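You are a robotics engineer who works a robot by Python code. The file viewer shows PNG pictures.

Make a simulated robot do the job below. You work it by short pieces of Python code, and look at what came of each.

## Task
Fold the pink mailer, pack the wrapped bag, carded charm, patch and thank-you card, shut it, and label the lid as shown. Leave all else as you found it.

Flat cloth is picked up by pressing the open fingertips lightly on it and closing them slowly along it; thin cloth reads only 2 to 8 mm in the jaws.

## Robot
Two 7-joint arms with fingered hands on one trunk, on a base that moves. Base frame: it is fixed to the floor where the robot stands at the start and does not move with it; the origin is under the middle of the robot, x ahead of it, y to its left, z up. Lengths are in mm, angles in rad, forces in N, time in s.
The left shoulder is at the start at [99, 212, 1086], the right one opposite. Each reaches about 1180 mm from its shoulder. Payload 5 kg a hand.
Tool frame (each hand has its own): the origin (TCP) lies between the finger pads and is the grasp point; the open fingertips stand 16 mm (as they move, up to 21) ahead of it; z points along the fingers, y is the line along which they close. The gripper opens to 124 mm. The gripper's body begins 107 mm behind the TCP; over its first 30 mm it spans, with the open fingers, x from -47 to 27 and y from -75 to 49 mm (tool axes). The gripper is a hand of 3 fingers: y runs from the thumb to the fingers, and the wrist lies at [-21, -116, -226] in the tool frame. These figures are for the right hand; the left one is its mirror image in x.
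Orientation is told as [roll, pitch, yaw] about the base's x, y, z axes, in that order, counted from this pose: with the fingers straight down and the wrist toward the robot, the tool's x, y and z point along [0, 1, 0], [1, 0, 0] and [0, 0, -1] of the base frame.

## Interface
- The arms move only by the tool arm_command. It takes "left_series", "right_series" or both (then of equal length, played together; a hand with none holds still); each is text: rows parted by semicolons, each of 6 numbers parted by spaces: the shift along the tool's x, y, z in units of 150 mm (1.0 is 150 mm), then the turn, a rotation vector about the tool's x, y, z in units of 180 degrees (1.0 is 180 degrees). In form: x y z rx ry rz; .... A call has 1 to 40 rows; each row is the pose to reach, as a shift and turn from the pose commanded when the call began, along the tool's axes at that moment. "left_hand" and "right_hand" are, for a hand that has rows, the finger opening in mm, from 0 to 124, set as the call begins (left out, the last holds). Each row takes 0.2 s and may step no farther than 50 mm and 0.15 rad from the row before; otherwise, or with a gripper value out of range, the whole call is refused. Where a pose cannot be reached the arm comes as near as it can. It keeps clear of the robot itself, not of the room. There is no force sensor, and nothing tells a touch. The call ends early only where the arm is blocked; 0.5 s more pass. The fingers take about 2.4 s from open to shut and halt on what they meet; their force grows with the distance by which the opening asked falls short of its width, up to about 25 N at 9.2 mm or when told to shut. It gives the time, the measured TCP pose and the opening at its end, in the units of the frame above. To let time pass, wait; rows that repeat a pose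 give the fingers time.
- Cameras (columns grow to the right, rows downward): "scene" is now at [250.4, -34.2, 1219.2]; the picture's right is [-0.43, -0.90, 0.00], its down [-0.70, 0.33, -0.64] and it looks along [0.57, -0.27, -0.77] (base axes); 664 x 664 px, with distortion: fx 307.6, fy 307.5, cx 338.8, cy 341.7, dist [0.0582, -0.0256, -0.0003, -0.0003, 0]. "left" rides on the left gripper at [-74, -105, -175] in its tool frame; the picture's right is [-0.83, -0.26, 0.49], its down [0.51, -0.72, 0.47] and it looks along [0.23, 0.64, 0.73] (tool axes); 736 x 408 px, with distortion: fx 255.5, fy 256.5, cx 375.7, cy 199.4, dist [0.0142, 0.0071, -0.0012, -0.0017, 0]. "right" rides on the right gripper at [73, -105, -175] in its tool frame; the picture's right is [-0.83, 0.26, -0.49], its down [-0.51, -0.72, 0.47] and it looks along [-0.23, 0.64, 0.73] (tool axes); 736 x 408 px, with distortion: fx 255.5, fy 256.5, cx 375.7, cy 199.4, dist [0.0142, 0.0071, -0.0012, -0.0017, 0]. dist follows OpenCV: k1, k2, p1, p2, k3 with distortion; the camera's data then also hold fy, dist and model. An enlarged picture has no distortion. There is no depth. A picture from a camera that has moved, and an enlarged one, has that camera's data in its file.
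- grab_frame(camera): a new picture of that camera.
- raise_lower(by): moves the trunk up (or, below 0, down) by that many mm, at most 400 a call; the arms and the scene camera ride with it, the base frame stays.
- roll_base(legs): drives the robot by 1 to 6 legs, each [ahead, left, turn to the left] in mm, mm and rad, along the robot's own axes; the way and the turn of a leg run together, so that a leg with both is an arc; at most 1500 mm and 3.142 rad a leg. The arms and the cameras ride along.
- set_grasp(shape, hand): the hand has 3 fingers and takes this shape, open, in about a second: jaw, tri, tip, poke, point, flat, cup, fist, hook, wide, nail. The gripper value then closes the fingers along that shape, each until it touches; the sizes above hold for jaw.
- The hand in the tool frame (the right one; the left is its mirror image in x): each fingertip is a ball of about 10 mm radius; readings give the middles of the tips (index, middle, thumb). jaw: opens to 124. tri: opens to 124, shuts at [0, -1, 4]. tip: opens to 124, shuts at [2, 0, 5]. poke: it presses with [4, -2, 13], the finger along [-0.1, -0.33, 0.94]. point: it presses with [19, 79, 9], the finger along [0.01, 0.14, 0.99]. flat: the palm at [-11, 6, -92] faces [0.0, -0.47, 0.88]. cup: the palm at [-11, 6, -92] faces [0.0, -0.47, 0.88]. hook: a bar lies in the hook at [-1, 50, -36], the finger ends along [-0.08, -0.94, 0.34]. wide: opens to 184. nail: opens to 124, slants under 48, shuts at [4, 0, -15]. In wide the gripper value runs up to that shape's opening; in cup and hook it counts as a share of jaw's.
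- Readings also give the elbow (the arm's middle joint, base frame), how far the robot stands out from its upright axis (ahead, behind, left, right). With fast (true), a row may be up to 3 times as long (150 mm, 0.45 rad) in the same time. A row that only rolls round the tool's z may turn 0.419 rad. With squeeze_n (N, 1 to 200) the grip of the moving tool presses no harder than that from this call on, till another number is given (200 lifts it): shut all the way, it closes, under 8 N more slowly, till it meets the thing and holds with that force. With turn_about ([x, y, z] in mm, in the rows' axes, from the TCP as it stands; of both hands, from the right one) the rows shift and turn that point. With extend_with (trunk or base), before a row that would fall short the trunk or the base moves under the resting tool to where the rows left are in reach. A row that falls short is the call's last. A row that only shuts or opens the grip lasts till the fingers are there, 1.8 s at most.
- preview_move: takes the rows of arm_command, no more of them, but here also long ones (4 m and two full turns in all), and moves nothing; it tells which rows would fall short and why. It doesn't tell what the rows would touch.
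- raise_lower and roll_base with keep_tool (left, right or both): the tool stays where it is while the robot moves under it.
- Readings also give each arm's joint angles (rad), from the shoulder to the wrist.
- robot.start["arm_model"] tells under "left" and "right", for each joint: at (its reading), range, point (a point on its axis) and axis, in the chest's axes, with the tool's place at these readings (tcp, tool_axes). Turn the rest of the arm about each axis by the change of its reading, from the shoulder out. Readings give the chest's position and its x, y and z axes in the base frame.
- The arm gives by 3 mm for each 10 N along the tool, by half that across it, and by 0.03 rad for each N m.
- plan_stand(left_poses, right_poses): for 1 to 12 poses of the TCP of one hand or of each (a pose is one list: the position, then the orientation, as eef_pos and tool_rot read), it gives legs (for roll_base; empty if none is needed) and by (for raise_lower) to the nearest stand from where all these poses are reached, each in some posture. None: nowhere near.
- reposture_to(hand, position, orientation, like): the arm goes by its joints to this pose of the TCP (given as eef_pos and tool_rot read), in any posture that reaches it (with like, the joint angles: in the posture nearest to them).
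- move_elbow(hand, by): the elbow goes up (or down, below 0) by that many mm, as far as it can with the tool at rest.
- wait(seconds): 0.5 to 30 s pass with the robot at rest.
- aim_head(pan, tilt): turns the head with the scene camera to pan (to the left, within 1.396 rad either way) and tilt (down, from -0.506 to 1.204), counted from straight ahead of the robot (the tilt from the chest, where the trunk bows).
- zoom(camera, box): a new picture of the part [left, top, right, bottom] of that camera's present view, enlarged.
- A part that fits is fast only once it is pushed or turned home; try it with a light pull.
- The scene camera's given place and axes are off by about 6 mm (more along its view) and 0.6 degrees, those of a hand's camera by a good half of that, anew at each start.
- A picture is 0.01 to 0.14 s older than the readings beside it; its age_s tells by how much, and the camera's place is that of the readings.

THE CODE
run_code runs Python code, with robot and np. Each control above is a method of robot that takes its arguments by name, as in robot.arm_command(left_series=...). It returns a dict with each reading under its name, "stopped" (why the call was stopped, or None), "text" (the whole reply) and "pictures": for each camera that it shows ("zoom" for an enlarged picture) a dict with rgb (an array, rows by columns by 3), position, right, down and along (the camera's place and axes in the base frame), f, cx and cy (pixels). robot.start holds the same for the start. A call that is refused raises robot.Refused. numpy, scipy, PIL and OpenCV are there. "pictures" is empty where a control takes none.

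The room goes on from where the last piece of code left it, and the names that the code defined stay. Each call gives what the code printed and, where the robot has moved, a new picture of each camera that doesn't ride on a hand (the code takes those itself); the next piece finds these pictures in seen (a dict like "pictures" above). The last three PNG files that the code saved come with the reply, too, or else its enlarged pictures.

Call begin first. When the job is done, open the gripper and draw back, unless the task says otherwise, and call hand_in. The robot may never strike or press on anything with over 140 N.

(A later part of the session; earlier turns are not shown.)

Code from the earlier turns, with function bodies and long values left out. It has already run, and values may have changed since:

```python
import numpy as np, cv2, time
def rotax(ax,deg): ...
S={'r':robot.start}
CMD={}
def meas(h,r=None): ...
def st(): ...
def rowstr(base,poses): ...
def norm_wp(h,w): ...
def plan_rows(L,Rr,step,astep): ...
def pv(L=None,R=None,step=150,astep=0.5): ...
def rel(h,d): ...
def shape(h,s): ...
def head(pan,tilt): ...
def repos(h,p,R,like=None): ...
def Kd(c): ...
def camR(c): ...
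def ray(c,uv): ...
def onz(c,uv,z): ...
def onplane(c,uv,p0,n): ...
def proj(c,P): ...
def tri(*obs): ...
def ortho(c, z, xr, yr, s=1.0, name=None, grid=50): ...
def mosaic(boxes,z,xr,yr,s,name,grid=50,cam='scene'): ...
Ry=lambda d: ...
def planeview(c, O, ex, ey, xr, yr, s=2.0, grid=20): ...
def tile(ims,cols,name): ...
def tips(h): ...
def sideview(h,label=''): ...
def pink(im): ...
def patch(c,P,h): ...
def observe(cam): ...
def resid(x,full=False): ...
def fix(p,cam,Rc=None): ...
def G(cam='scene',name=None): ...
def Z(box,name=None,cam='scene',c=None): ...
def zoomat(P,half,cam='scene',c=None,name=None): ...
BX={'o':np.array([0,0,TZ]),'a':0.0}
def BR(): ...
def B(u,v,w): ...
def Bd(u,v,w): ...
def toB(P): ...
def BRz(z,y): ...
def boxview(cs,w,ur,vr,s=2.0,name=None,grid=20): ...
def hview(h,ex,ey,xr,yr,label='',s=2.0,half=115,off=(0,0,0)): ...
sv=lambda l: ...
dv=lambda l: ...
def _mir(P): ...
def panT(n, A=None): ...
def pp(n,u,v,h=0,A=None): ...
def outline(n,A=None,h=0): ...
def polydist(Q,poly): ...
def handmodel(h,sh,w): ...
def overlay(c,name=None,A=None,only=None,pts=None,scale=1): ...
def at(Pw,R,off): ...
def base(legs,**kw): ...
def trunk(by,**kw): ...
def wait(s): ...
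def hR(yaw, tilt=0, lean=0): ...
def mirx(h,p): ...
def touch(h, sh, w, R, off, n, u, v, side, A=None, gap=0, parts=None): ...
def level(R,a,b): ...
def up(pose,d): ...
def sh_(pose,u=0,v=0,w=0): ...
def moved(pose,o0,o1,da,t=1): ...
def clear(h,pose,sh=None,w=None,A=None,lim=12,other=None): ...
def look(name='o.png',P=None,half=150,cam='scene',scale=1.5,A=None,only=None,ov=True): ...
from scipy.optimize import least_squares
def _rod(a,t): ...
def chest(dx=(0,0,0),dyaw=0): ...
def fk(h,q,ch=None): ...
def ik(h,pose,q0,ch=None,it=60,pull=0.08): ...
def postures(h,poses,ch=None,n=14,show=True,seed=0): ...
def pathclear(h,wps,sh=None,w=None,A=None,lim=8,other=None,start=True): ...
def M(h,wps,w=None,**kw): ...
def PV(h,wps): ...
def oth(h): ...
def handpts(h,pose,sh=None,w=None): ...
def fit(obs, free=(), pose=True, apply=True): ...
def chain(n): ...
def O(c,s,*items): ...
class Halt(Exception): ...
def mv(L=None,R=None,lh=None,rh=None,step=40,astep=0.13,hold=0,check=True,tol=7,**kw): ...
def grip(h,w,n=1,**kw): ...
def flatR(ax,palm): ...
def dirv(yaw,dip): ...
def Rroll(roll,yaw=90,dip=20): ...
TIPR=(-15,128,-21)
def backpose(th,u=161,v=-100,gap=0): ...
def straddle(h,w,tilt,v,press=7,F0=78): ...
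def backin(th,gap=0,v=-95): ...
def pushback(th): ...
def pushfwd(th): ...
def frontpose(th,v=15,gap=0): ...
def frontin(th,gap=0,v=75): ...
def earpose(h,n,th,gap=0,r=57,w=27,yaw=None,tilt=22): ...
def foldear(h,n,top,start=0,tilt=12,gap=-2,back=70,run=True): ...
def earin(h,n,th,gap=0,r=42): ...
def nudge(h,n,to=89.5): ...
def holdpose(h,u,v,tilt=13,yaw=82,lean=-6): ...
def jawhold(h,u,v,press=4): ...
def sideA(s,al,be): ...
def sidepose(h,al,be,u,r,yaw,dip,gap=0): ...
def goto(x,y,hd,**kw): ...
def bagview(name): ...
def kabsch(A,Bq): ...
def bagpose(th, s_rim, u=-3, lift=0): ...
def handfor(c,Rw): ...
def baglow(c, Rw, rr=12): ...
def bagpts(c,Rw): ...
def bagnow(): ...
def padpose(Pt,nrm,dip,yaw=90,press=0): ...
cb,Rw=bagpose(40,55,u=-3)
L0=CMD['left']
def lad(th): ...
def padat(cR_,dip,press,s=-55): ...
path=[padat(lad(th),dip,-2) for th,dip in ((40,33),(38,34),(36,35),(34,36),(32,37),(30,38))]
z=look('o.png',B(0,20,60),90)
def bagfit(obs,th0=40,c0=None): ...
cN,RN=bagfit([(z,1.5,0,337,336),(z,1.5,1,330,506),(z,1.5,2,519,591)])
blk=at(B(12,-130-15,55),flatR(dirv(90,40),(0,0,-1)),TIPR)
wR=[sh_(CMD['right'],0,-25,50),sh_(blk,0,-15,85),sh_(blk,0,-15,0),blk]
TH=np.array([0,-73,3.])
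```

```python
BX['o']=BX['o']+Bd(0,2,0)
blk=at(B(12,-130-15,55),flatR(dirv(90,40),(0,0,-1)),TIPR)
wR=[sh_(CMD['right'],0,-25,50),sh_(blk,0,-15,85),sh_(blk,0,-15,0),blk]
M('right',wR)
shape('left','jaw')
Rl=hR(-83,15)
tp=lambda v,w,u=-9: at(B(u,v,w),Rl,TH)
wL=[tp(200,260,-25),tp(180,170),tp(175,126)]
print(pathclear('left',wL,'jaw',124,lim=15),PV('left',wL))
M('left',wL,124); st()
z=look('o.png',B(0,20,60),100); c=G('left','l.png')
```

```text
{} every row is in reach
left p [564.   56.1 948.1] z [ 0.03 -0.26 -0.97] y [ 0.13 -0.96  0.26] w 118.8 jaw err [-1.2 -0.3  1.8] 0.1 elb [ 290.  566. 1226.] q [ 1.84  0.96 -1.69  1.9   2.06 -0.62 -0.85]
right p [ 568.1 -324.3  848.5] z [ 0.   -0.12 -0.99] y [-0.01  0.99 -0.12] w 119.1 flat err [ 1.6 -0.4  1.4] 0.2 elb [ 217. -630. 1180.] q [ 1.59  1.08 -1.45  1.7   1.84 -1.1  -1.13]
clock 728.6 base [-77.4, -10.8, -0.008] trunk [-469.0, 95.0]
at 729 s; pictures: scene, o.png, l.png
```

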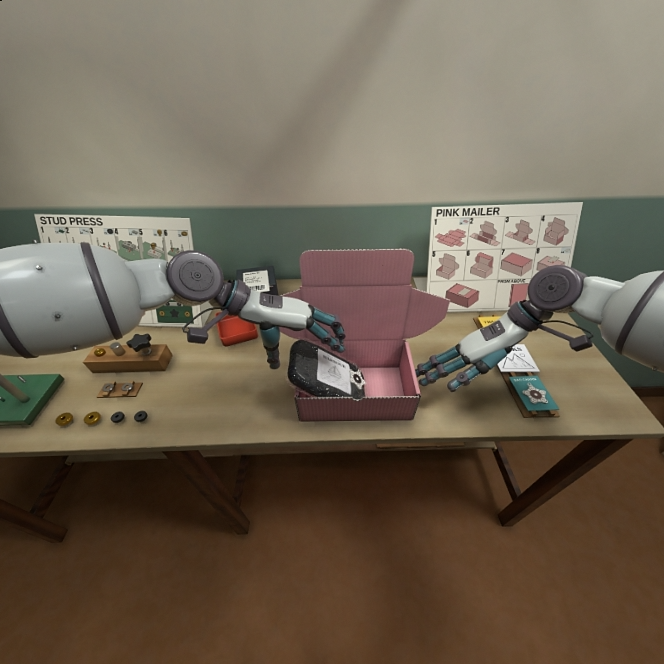

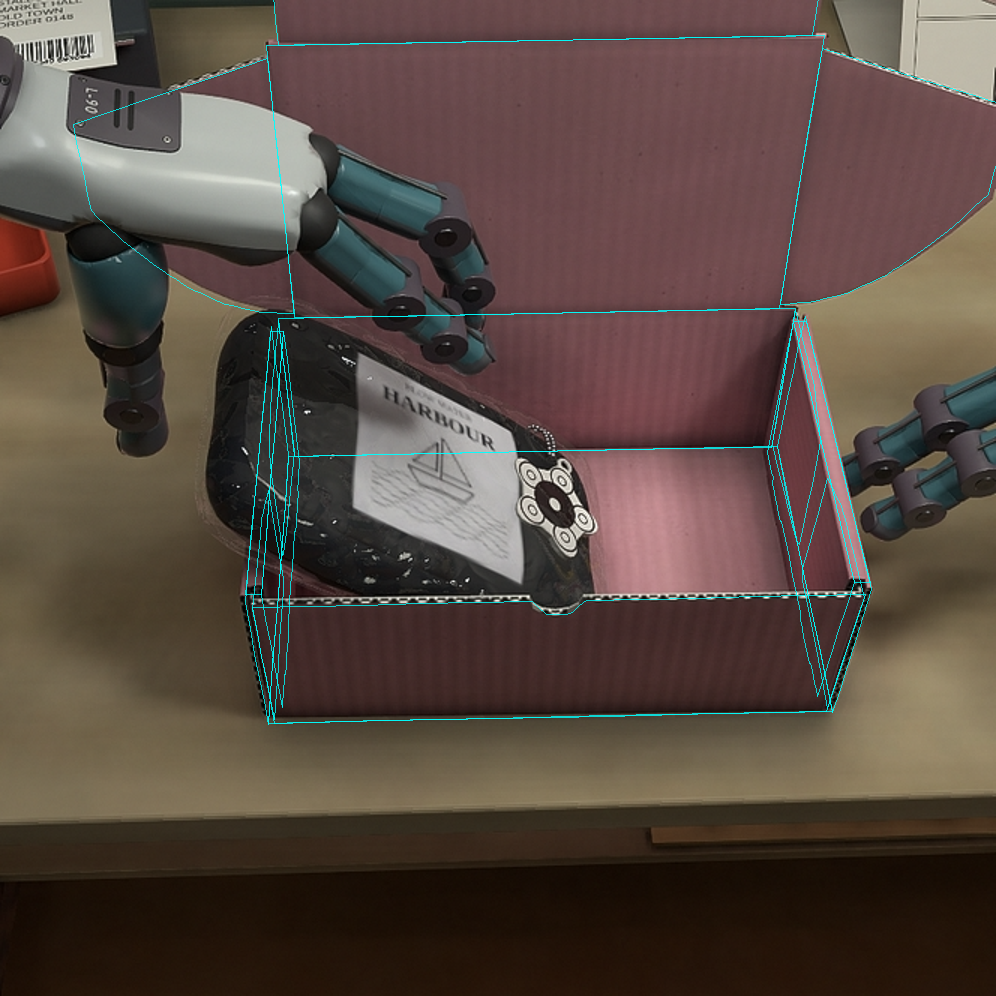

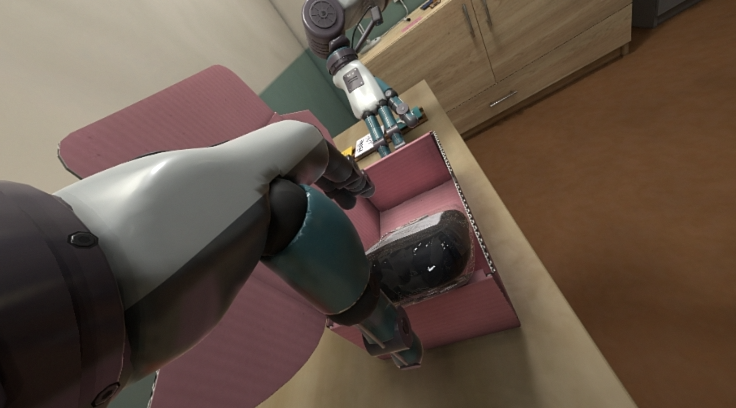

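```python
M('left',[tp(163,127),tp(140,121)],step=6); st(); print(S['r']['left_fingertips'],toB(tips('left')).round())
z=look('o.png',B(0,20,60),100)
```

```text
left p [565.   21.9 940.7] z [ 0.03 -0.26 -0.97] y [ 0.13 -0.96  0.26] w 118.8 jaw err [-0.5  0.5 -0.6] 0.2 elb [ 311.  544. 1229.] q [ 1.85  0.89 -1.72  1.89  2.01 -0.58 -0.78]
right p [ 568.1 -324.4  848.4] z [ 0.   -0.12 -0.99] y [-0.01  0.99 -0.12] w 119.1 flat err [ 1.6 -0.5  1.3] 0.2 elb [ 218. -634. 1184.] q [ 1.59  1.08 -1.45  1.69  1.84 -1.1  -1.13]
clock 730.3 base [-77.4, -10.8, -0.008] trunk [-469.0, 95.0]
[[-7.8, 70.7, 4.1], [16.9, 72.4, 4.2], [-0.2, -73.2, 2.4]] [[ -0.   1. 157.]
 [ 25.   3. 157.]
 [-10. 141. 121.]]
at 730 s; pictures: scene, o.png
```

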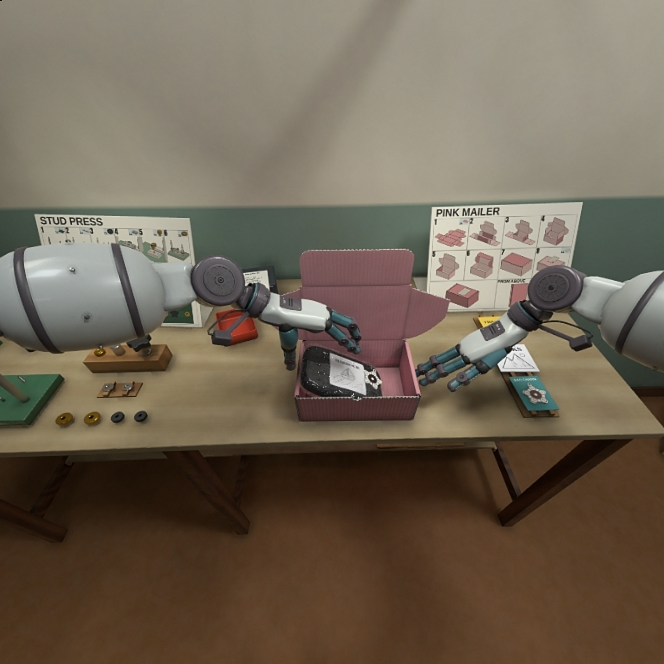

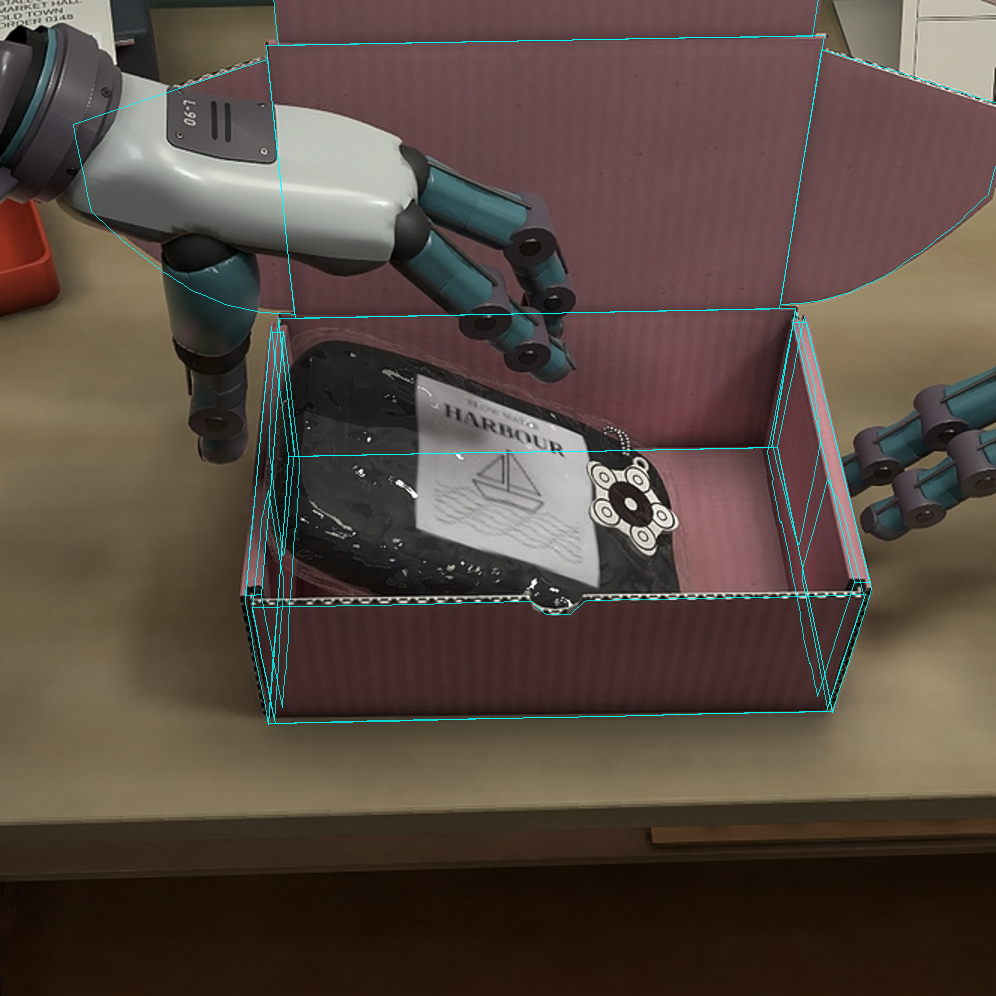

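```python
cN,RN=bagfit([(z,1.5,0,415,374),(z,1.5,1,416,527),(z,1.5,2,599,587),(z,1.5,3,630,505)],th0=28,c0=B(-8,25,66))
print(toB(cN), toB(cN+RN@np.array([0,104,0])),toB(cN+RN@np.array([0,-104,0])))
c=G('left'); zl=zoomat(B(0,120,100),90,cam='left',c=c,name='l.png')
```

```text
[ 0.9  5.5  2.2 -0.3  1.8] 1.0
[-7.129 30.509 68.235] [ -6.66  120.768 119.898] [ -7.598 -59.75   16.572]
at 730 s; pictures: l.png
```

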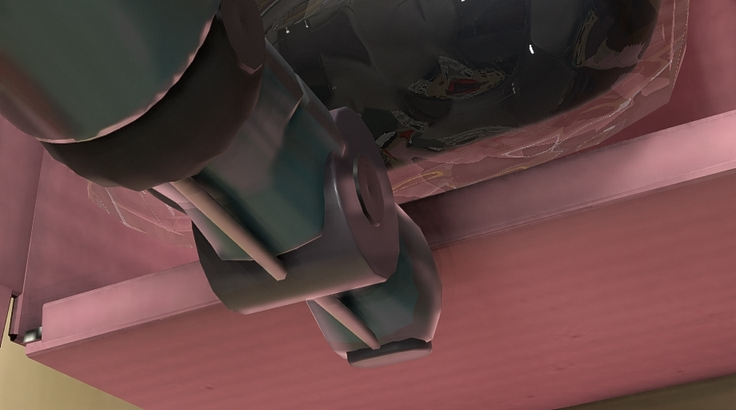

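```python
M('left',[tp(135,118,-8),tp(104,118,-8)],step=4); st(); print(S['r']['left_fingertips'],toB(tips('left')).round())
z=look('o.png',B(0,20,60),100)
```

```text
left p [566.5 -12.8 940.6] z [ 0.03 -0.26 -0.97] y [ 0.13 -0.96  0.26] w 118.8 jaw err [-0.4  1.8  2.3] 0.2 elb [ 332.  525. 1231.] q [ 1.87  0.83 -1.75  1.88  1.97 -0.54 -0.71]
right p [ 568.  -324.3  848.6] z [ 0.   -0.12 -0.99] y [-0.01  0.99 -0.12] w 119.1 flat err [ 1.5 -0.4  1.5] 0.2 elb [ 218. -634. 1184.] q [ 1.59  1.08 -1.45  1.69  1.84 -1.1  -1.13]
clock 732.8 base [-77.4, -10.8, -0.008] trunk [-469.0, 95.0]
[[-7.8, 70.7, 4.1], [16.9, 72.4, 4.2], [-0.2, -73.2, 2.4]] [[  1. -33. 156.]
 [ 26. -32. 157.]
 [ -9. 106. 121.]]
at 733 s; pictures: scene, o.png
```

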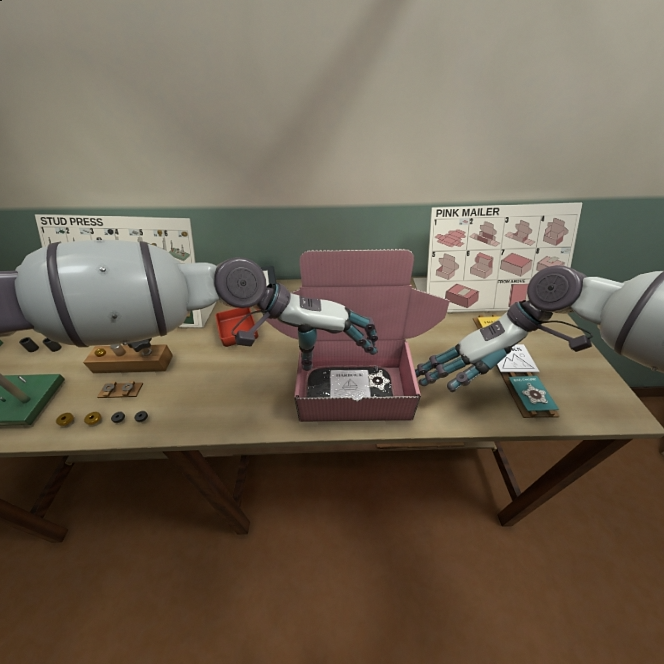

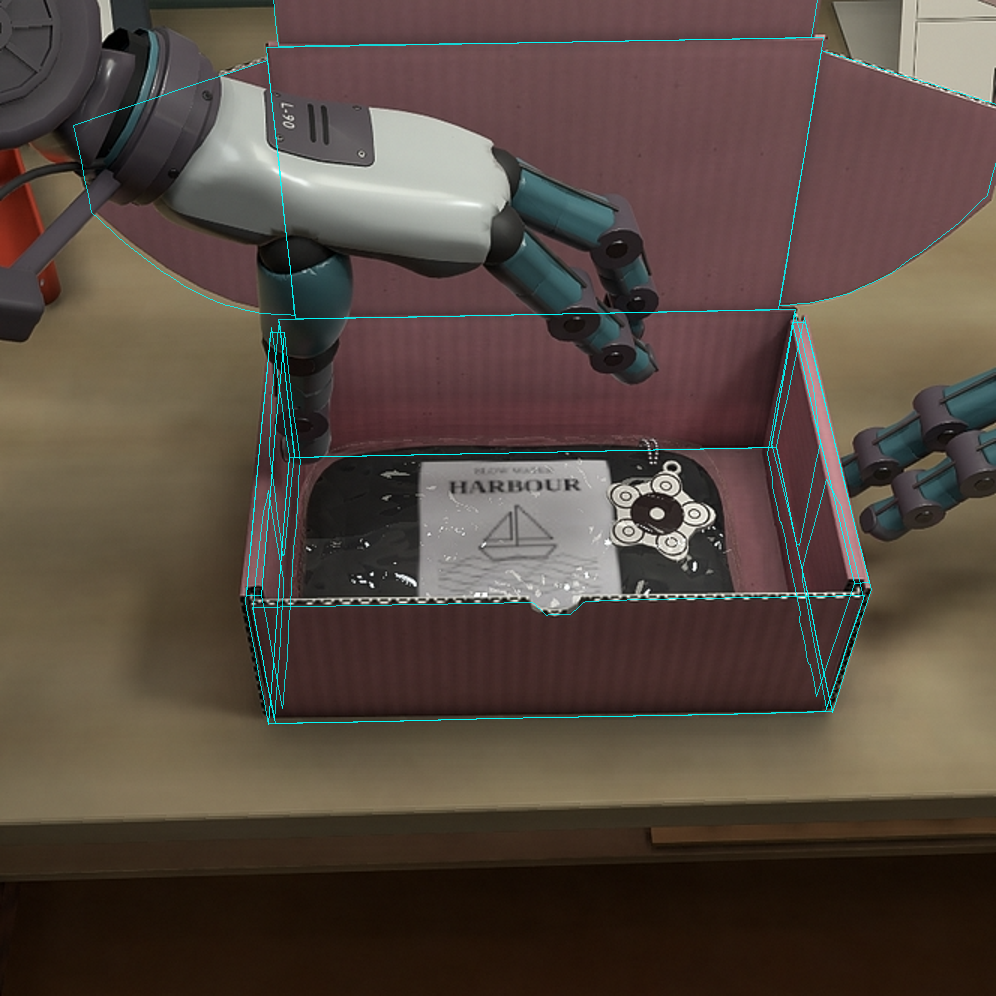

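```python
cN,RN=bagfit([(z,1.5,0,421,461),(z,1.5,3,657,513)],th0=0,c0=B(-7,10,25.3)); print(toB(cN))
LP=(np.array([400,380,1150.]),hR(-45,0))
RP=(np.array([330,-420,1120.]),hR(45,0))
wL=[sh_(CMD['left'],-10,0,70),sh_(CMD['left'],-80,150,150),LP]
wR=[sh_(CMD['right'],0,-25,10),sh_(CMD['right'],-60,-50,130),RP]
print(PV('left',wL),PV('right',wR))
mv(L=wL,R=wR); shape('right','jaw'); st()
head(-0.55,0.6)
c=G('scene','s.png')
zc=zoomat(np.array([890,-490,930.]),85,c=c,name='card.png')
zr=zoomat(np.array([670,-490,815.]),75,c=c,name='rack.png')
```

```text
[-0.4  4.2 -0.  -0.4  0.5] 0.0
[-7.403 14.193 25.299]
every row is in reach every row is in reach
left p [ 399.3  382.2 1151. ] z [-0.  0. -1.] y [ 0.72 -0.7  -0.  ] w 118.8 jaw err [-0.7  2.2  1. ] 0.3 elb [ -50.  676. 1269.] q [ 2.15  1.73 -1.44  2.26  1.87 -1.17 -0.22]
right p [ 326.7 -419.1 1123.1] z [ 0. -0. -1.] y [0.7  0.71 0.  ] w 117.0 jaw err [-3.3  0.9  3.1] 0.3 elb [-145. -686. 1306.] q [ 1.81  1.92 -1.21  2.38  1.97 -1.04 -0.37]
clock 737.6 base [-77.4, -10.8, -0.008] trunk [-463.0, 100.0]
at 740 s; pictures: scene, s.png, card.png, rack.png
```

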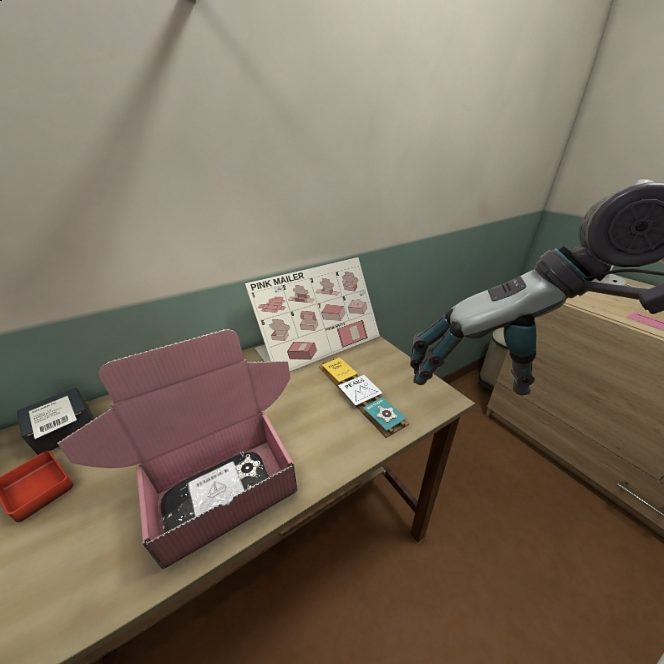

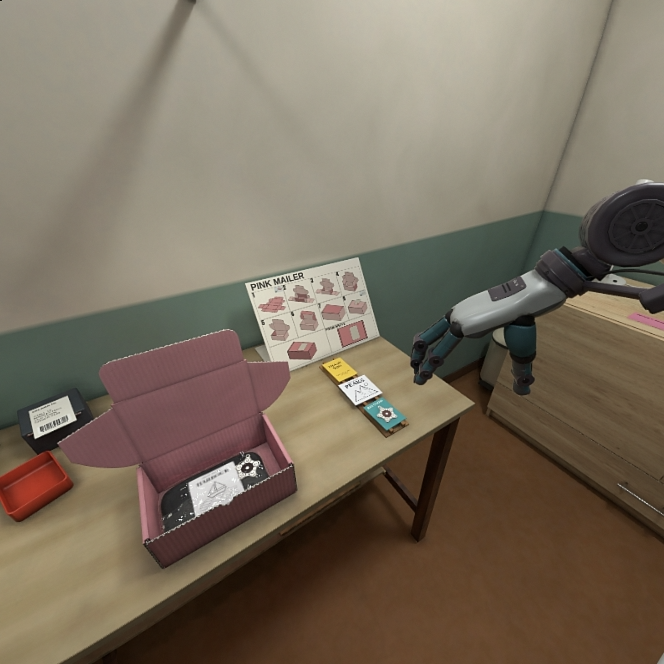

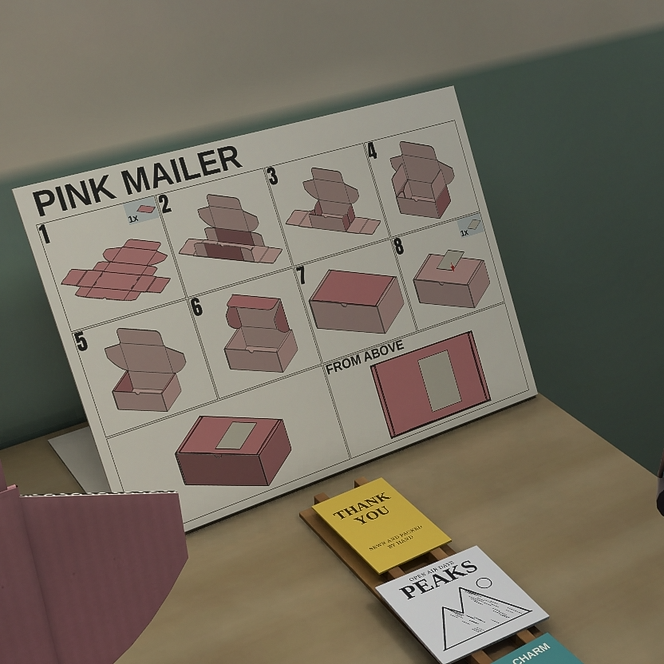

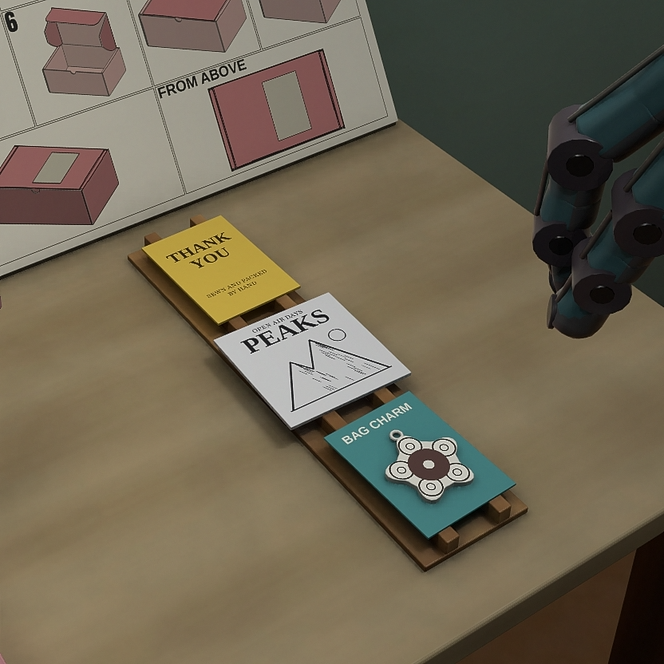

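```python
CS={'ty':[(142,248),(221,215),(300,285),(218,324)],'pa':[(214,338),(329,292),(411,372),(291,428)],'ch':[(324,436),(407,391),(516,485),(428,537)]}
for k,v in CS.items():
    Q=np.array([onz(zr,p,815) for p in v]); print(k,Q.mean(0).round(1),np.linalg.norm(Q-np.roll(Q,1,0),axis=1).round(1)); print(Q.round(1))
print([onz(zr,p,802).round(1) for p in [(423,569),(527,509),(128,255)]])
zr0=zr
P=(np.array([560,-500,930.]),hR(90,0))
print(PV('right',[P])); postures('right',[P,up(P,-115)])
```

```text
ty [ 776.2 -464.3  815. ] [100.2  70.   99.2  70.7]
[[ 824.7 -427.7  815. ]
 [ 827.3 -497.7  815. ]
 [ 728.2 -501.2  815. ]
 [ 724.5 -430.6  815. ]]
pa [ 665.1 -466.1  815. ] [95.9 93.1 93.7 94.3]
[[ 714.  -420.9  815. ]
 [ 711.  -514.   815. ]
 [ 617.3 -512.   815. ]
 [ 618.2 -417.7  815. ]]
ch [ 555.4 -467.4  815. ] [95.4 67.9 96.5 68.7]
[[ 601.7 -431.1  815. ]
 [ 605.  -498.9  815. ]
 [ 508.6 -504.2  815. ]
 [ 506.4 -435.5  815. ]]
[array([ 498.1, -426.3,  802. ]), array([ 499.1, -506.2,  802. ]), array([ 837.5, -422.5,  802. ])]
every row is in reach
right margin 0.73 q [ 1.89  1.27 -1.68  1.5  -0.93  1.28  1.61] elbow [ 153. -674. 1249.] 
right margin 0.65 q [ 1.59  1.26 -1.29  1.5   2.11 -1.36 -1.48] elbow [ 147. -673. 1211.] (present)
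right margin 0.50 q [ 1.19  1.18 -0.73  1.5  -1.22  1.51  1.74] elbow [ 142. -660. 1142.] 
right margin 0.49 q [ 1.18  1.17 -0.72  1.5   1.92 -1.52 -1.4 ] elbow [ 142. -660. 1140.] 
right margin 0.35 q [-0.54  2.09  0.4   1.5  -0.41  1.04  1.29] elbow [ 205. -636. 1386.] 
right margin 0.05 q [ 2.3   0.02  2.24  1.5  -1.84 -1.59 -2.91] elbow [ 446. -269. 1395.]
at 742 s; pictures: scene
```

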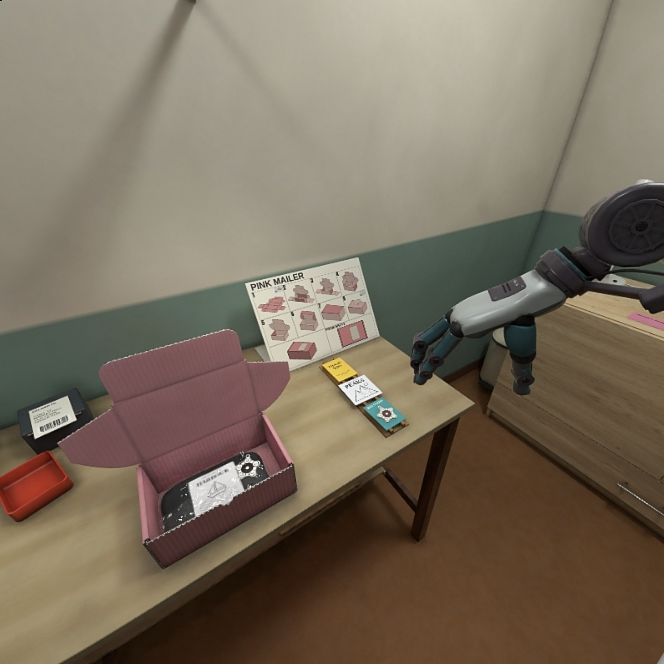

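```python
c=G('scene')
zA=Z([330,308,378,356],'fa.png',c=c)
zB=Z([336,286,378,328],None,c=c); zC=Z([280,330,324,374],None,c=c); zD=Z([294,304,330,340],None,c=c)
tile([zA['rgb'],zB['rgb'],zC['rgb'],zD['rgb']],2,'fa.png')
M('right',[(np.array([520,-500,1000.]),hR(80,0)),(np.array([570,-490,900.]),hR(90,0))],100); st()
cr=G('right','r.png'); zq=zoomat(np.array([560,-467,815.]),130,cam='right',c=cr,name='rz.png')
```

```text
left p [ 400.5  381.7 1149.8] z [-0.  0. -1.] y [ 0.72 -0.7  -0.  ] w 118.8 jaw err [ 0.5  1.7 -0.2] 0.3 elb [ -50.  676. 1270.] q [ 2.15  1.73 -1.45  2.26  1.87 -1.17 -0.22]
right p [ 572.8 -490.   901.8] z [-0.  0. -1.] y [-0.01  1.    0.  ] w 102.2 jaw err [2.8 0.  1.8] 0.3 elb [ 161. -666. 1209.] q [ 1.63  1.23 -1.39  1.46  2.13 -1.3  -1.51]
clock 747.9 base [-77.3, -10.9, -0.008] trunk [-463.0, 100.0]
at 748 s; pictures: scene, fa.png, r.png, rz.png
```

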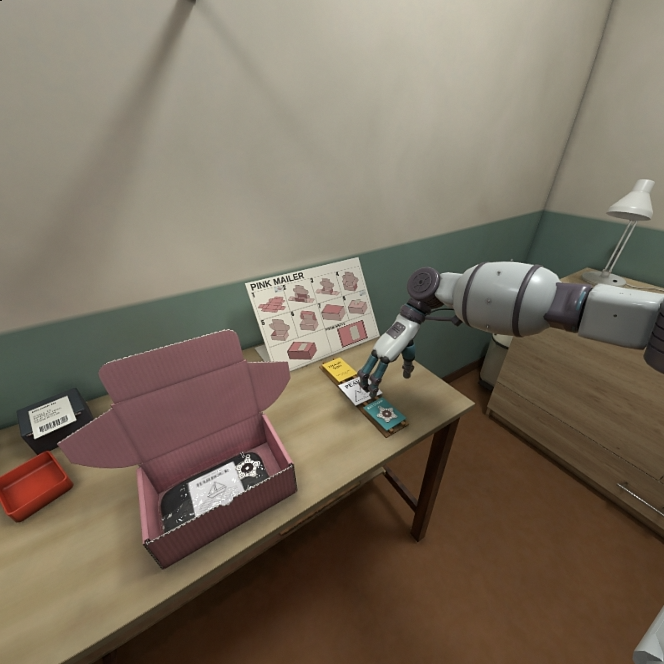

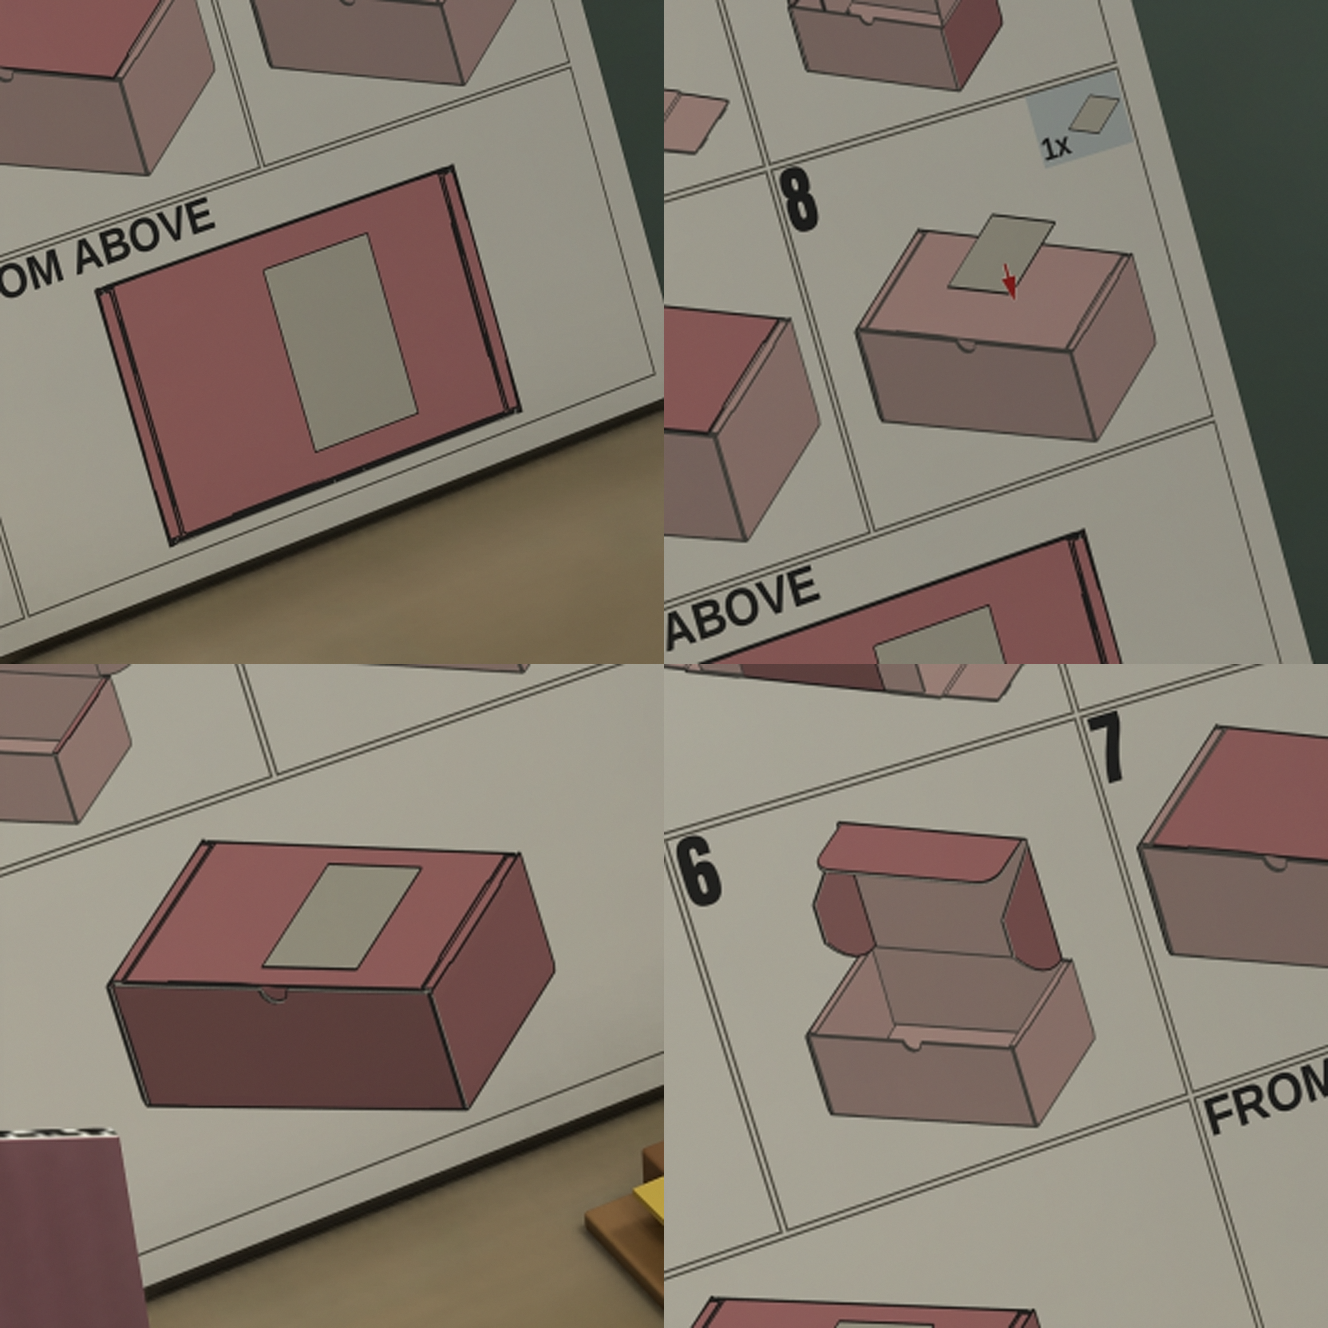

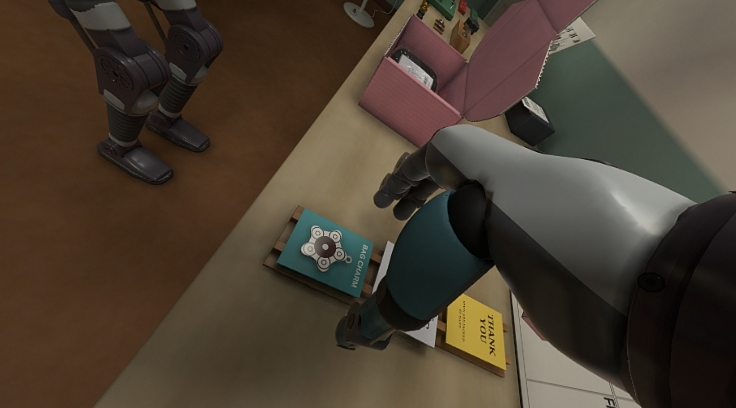

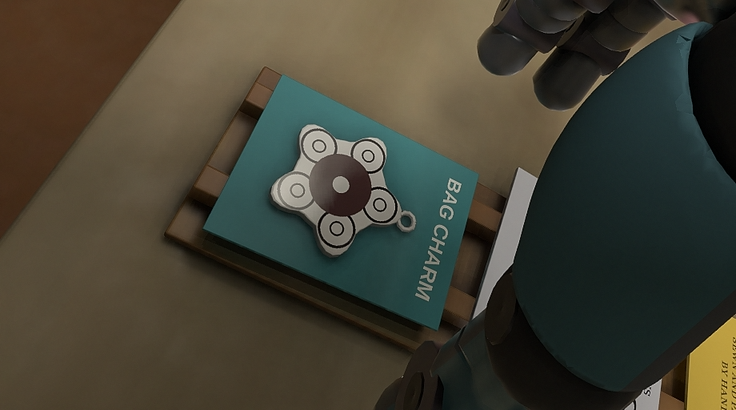

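```python
Hm=cv2.getPerspectiveTransform(np.float32([(96,290),(453,165),(521,410),(171,546)]),np.float32([(79.5,130),(79.5,-130),(-79.5,-130),(-79.5,130)]))
LB=cv2.perspectiveTransform(np.float32([[(264,269),(367,233),(418,412),(316,452)]]),Hm)[0]; print(LB,LB.mean(0))
for a,b in zip(CS['ch']+[(429,465),(423,569),(527,509)],[(479,173),(437,329),(204,229),(282,74),(341,184),(265,67),(165,234)]):
    print(tri((zr0,a),(zq,b)))
zt=zoomat(np.array([776,-464,815.]),70,cam='right',c=cr,name='rz.png')
zs=zoomat(np.array([555,-500,812.]),45,cam='right',c=cr,name='rz2.png')
```

```text
[[ 57.92   17.965]
 [ 57.572 -57.748]
 [-57.337 -58.145]
 [-57.861  18.204]] [  0.074 -19.931]
(array([ 599.698, -429.409,  817.822]), [0.1, 0.1])
(array([ 604.023, -498.098,  816.075]), [0.1, 0.1])
(array([ 509.294, -503.699,  815.265]), [0.9, 0.9])
(array([ 505.505, -434.368,  816.786]), [0.2, 0.2])
(array([ 545.378, -466.869,  820.653]), [0.6, 0.6])
(array([ 498.255, -426.3  ,  801.96 ]), [0.2, 0.2])
(array([ 499.475, -506.268,  801.75 ]), [0.3, 0.3])
at 748 s; pictures: rz.png, rz2.png
```

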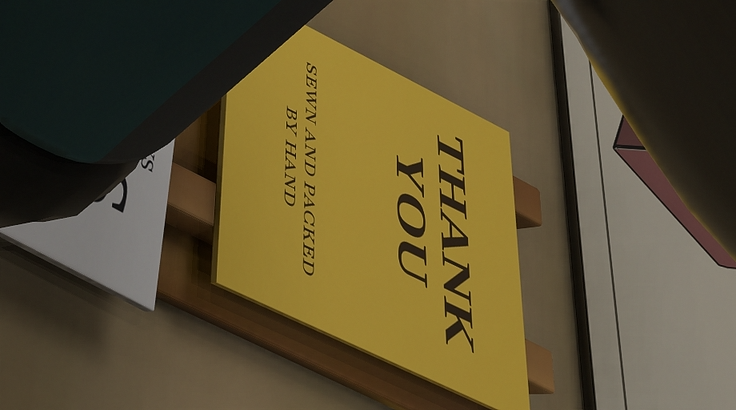

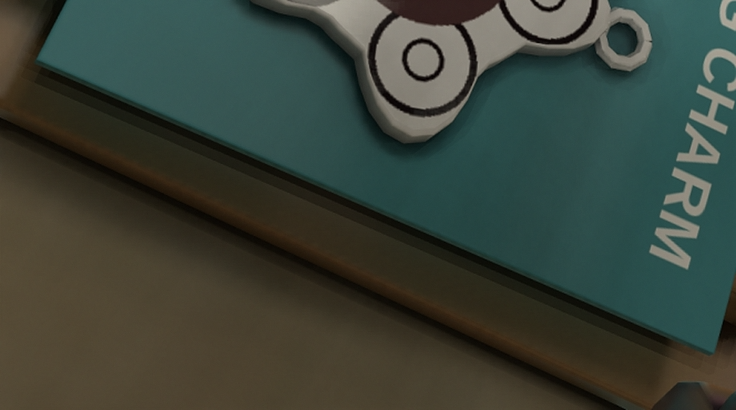

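```python
head(0,0.8)
z=look('o.png',B(0,0,60),100)
cN,RN=B(-7.4,14.2,25.3),BR()
for dip in (22,25,28,31):
    for v in (15,35):
        P=padpose(B(5,v,47.5),np.array([0,0,1.]),dip,90,2); P2=sh_(P,16,-14,0)
        print(dip,v,clear('right',P,'flat',124,lim=10),clear('right',P2,'flat',124,lim=10))
```

```text
22 15 {'F': (5.8, 'thumb'), 'eFR': (-9.9, 'thumb'), 'oR': (-14.2, 'thumb'), 'sR': (-14.9, 'thumb'), 'iR': (-13.9, 'thumb')} {'eFR': (-8.9, 'thumb'), 'eBR': (7.4, 'palm2'), 'oR': (-14.6, 'thumb'), 'sR': (-16.1, 'thumb'), 'iR': (-15.5, 'thumb')}
22 35 {'F': (5.8, 'thumb'), 'eFR': (-4.0, 'thumb'), 'oR': (-8.7, 'thumb'), 'sR': (-10.5, 'thumb'), 'iR': (-10.5, 'thumb')} {'eFR': (-3.9, 'thumb'), 'oR': (-12.7, 'thumb'), 'sR': (-14.3, 'thumb'), 'iR': (-14.3, 'thumb')}
25 15 {'F': (5.9, 'thumb'), 'eFR': (-2.4, 'thumb'), 'oR': (-6.4, 'thumb'), 'sR': (-7.6, 'thumb'), 'iR': (-7.6, 'thumb')} {'eFR': (-2.6, 'thumb'), 'oR': (-9.0, 'thumb'), 'sR': (-10.1, 'thumb'), 'iR': (-10.1, 'thumb')}
25 35 {'F': (5.9, 'thumb'), 'eFR': (4.4, 'thumb'), 'oR': (0.1, 'thumb'), 'sR': (-2.0, 'thumb'), 'iR': (-2.0, 'thumb')} {'eFR': (3.2, 'thumb'), 'oR': (-4.5, 'thumb'), 'sR': (-6.6, 'thumb'), 'iR': (-6.6, 'thumb')}
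28 15 {'F': (5.9, 'thumb'), 'eFR': (5.2, 'thumb'), 'oR': (1.4, 'thumb'), 'sR': (-0.3, 'thumb'), 'iR': (-0.3, 'thumb')} {'eFR': (3.8, 'thumb'), 'oR': (-2.0, 'thumb'), 'sR': (-3.3, 'thumb'), 'iR': (-3.3, 'thumb')}
28 35 {'F': (5.9, 'thumb'), 'oR': (9.0, 'thumb'), 'sR': (6.5, 'thumb'), 'iR': (6.5, 'thumb')} {'oR': (3.6, 'thumb'), 'sR': (1.2, 'thumb'), 'iR': (1.2, 'thumb')}
31 15 {'F': (6.0, 'thumb'), 'oR': (9.1, 'thumb'), 'sR': (7.1, 'thumb'), 'iR': (7.1, 'thumb')} {'oR': (5.1, 'thumb'), 'sR': (3.5, 'thumb'), 'iR': (3.5, 'thumb')}
31 35 {'F': (6.0, 'thumb')} {'sR': (9.0, 'thumb'), 'iR': (9.0, 'thumb')}
at 749 s; pictures: scene, o.png
```

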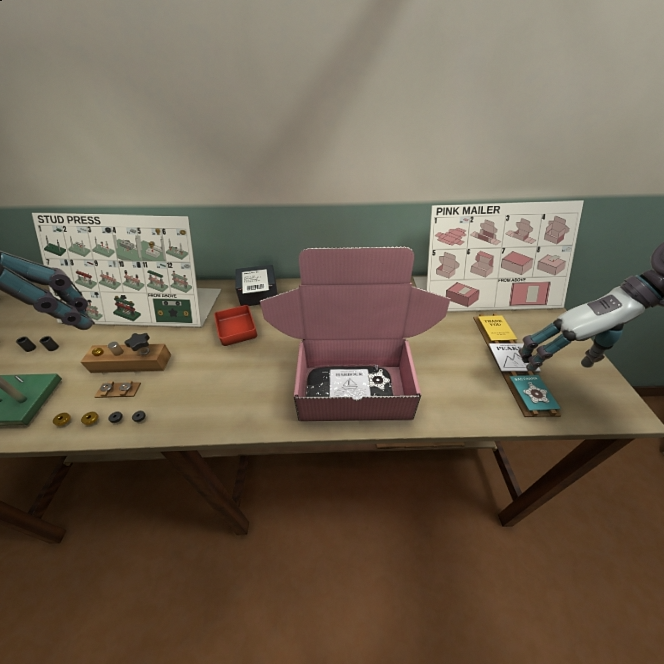

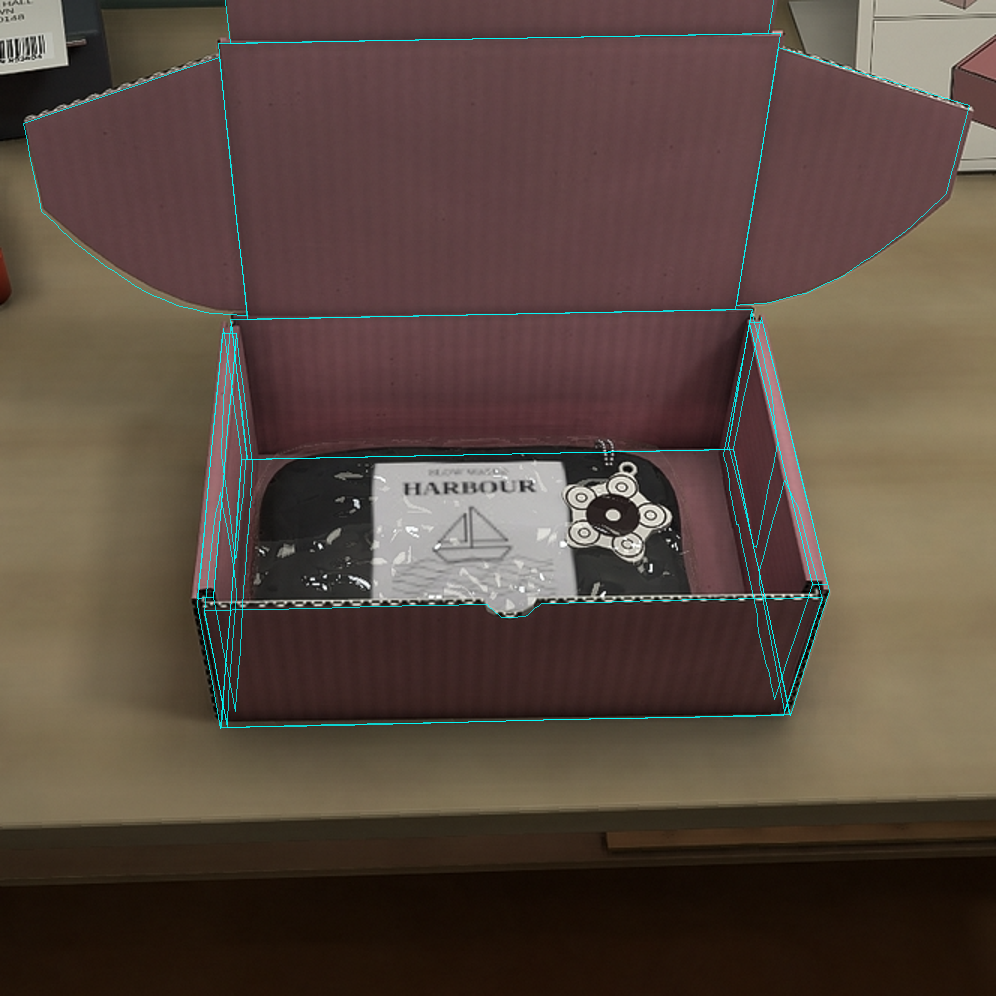

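```python
M('right',[up(CMD['right'],110)]); shape('right','flat')
HL=(B(-12,125.4,86),hR(-90,0))
PD=padpose(B(8,30,47.5),np.array([0,0,1.]),31,90,0)
wL=[sh_(HL,-40,60,130),sh_(HL,0,0,45)]; wR=[sh_(PD,-20,-90,140),sh_(PD,0,0,35)]
print(clear('left',HL,'jaw',40,lim=12,other=('right',PD,'flat',124)),pathclear('left',wL,'jaw',124,other=oth('right')),pathclear('right',wR,other=('left',HL,'jaw',40)))
M('left',wL,40); M('left',[HL],40,step=15); M('right',wR); st()
z=look('o.png',B(0,0,60),100)
```

```text
{} {} {'other': (27.5, 'middle', 'middle', '34/34')}
left p [553.3  77.2 887.7] z [-0.  0. -1.] y [ 0.01 -1.   -0.  ] w 40.0 jaw err [-0.2  1.3  3.2] 0.2 elb [ 316.  540. 1204.] q [ 1.8   0.88 -1.67  1.86  1.81 -0.85 -0.75]
right p [ 562.  -146.1  865.7] z [ 0.    0.04 -1.  ] y [-0.01  1.    0.04] w 118.9 flat err [1.3 0.3 1.3] 0.4 elb [ 282. -586. 1159.] q [ 1.62  0.91 -1.48  1.79  1.83 -0.94 -0.91]
clock 759.2 base [-77.4, -10.9, -0.008] trunk [-463.0, 100.0]
at 759 s; pictures: scene, o.png
```

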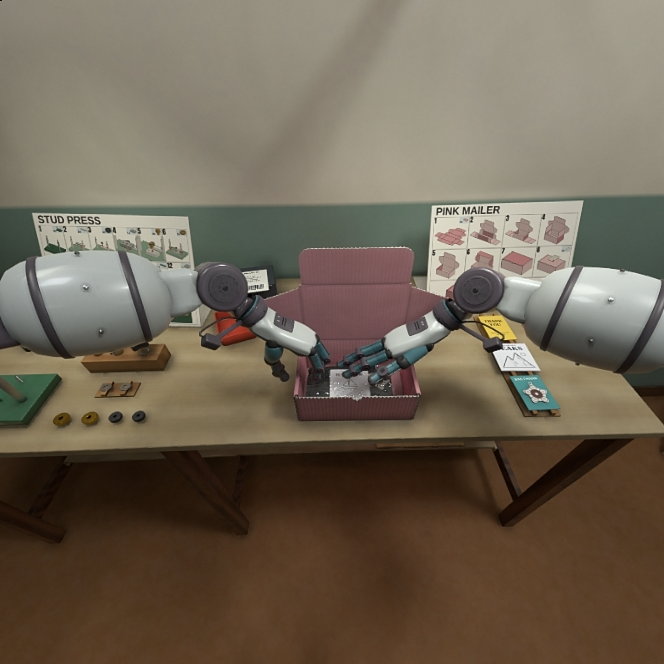

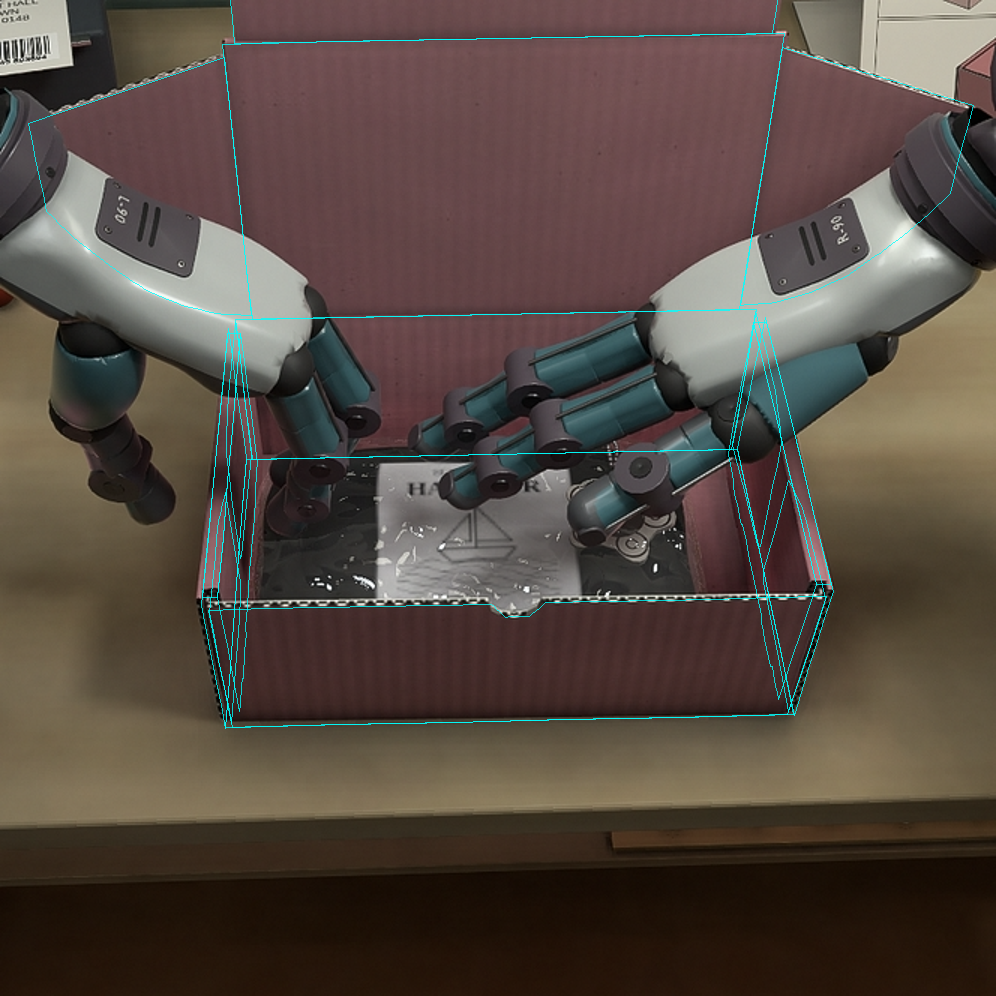

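```python
print(grip('left',0,squeeze_n=10))
for d in (10,2,-4,-8):
    M('right',[up(PD,d)],step=12); print(d,(meas('right')[0]-CMD['right'][0]).round(1),S['r']['right_fingertips'],toB(tips('right'))[:,2].round(1))
z=look('o.png',B(0,0,60),100)
```

```text
5.5
10 [0.9 0.7 1.6] [[17.2, 118.4, -30.1], [-14.9, 130.9, -24.6], [51.2, 68.6, -58.1]] [ 77.5  72.6 103.3]
2 [0.1 1.3 0.1] [[17.2, 118.4, -30.1], [-14.9, 130.9, -24.6], [51.2, 68.6, -58.1]] [68.1 63.3 93.7]
-4 [0.7 0.4 1.6] [[17.2, 118.4, -30.1], [-15.0, 132.8, -26.4], [51.2, 68.6, -58.1]] [64.5 61.7 89.8]
-8 [1.8 0.7 3.6] [[17.2, 118.4, -30.1], [-15.0, 132.8, -26.4], [51.2, 68.6, -58.1]] [63.5 60.9 88.2]
at 765 s; pictures: scene, o.png
```

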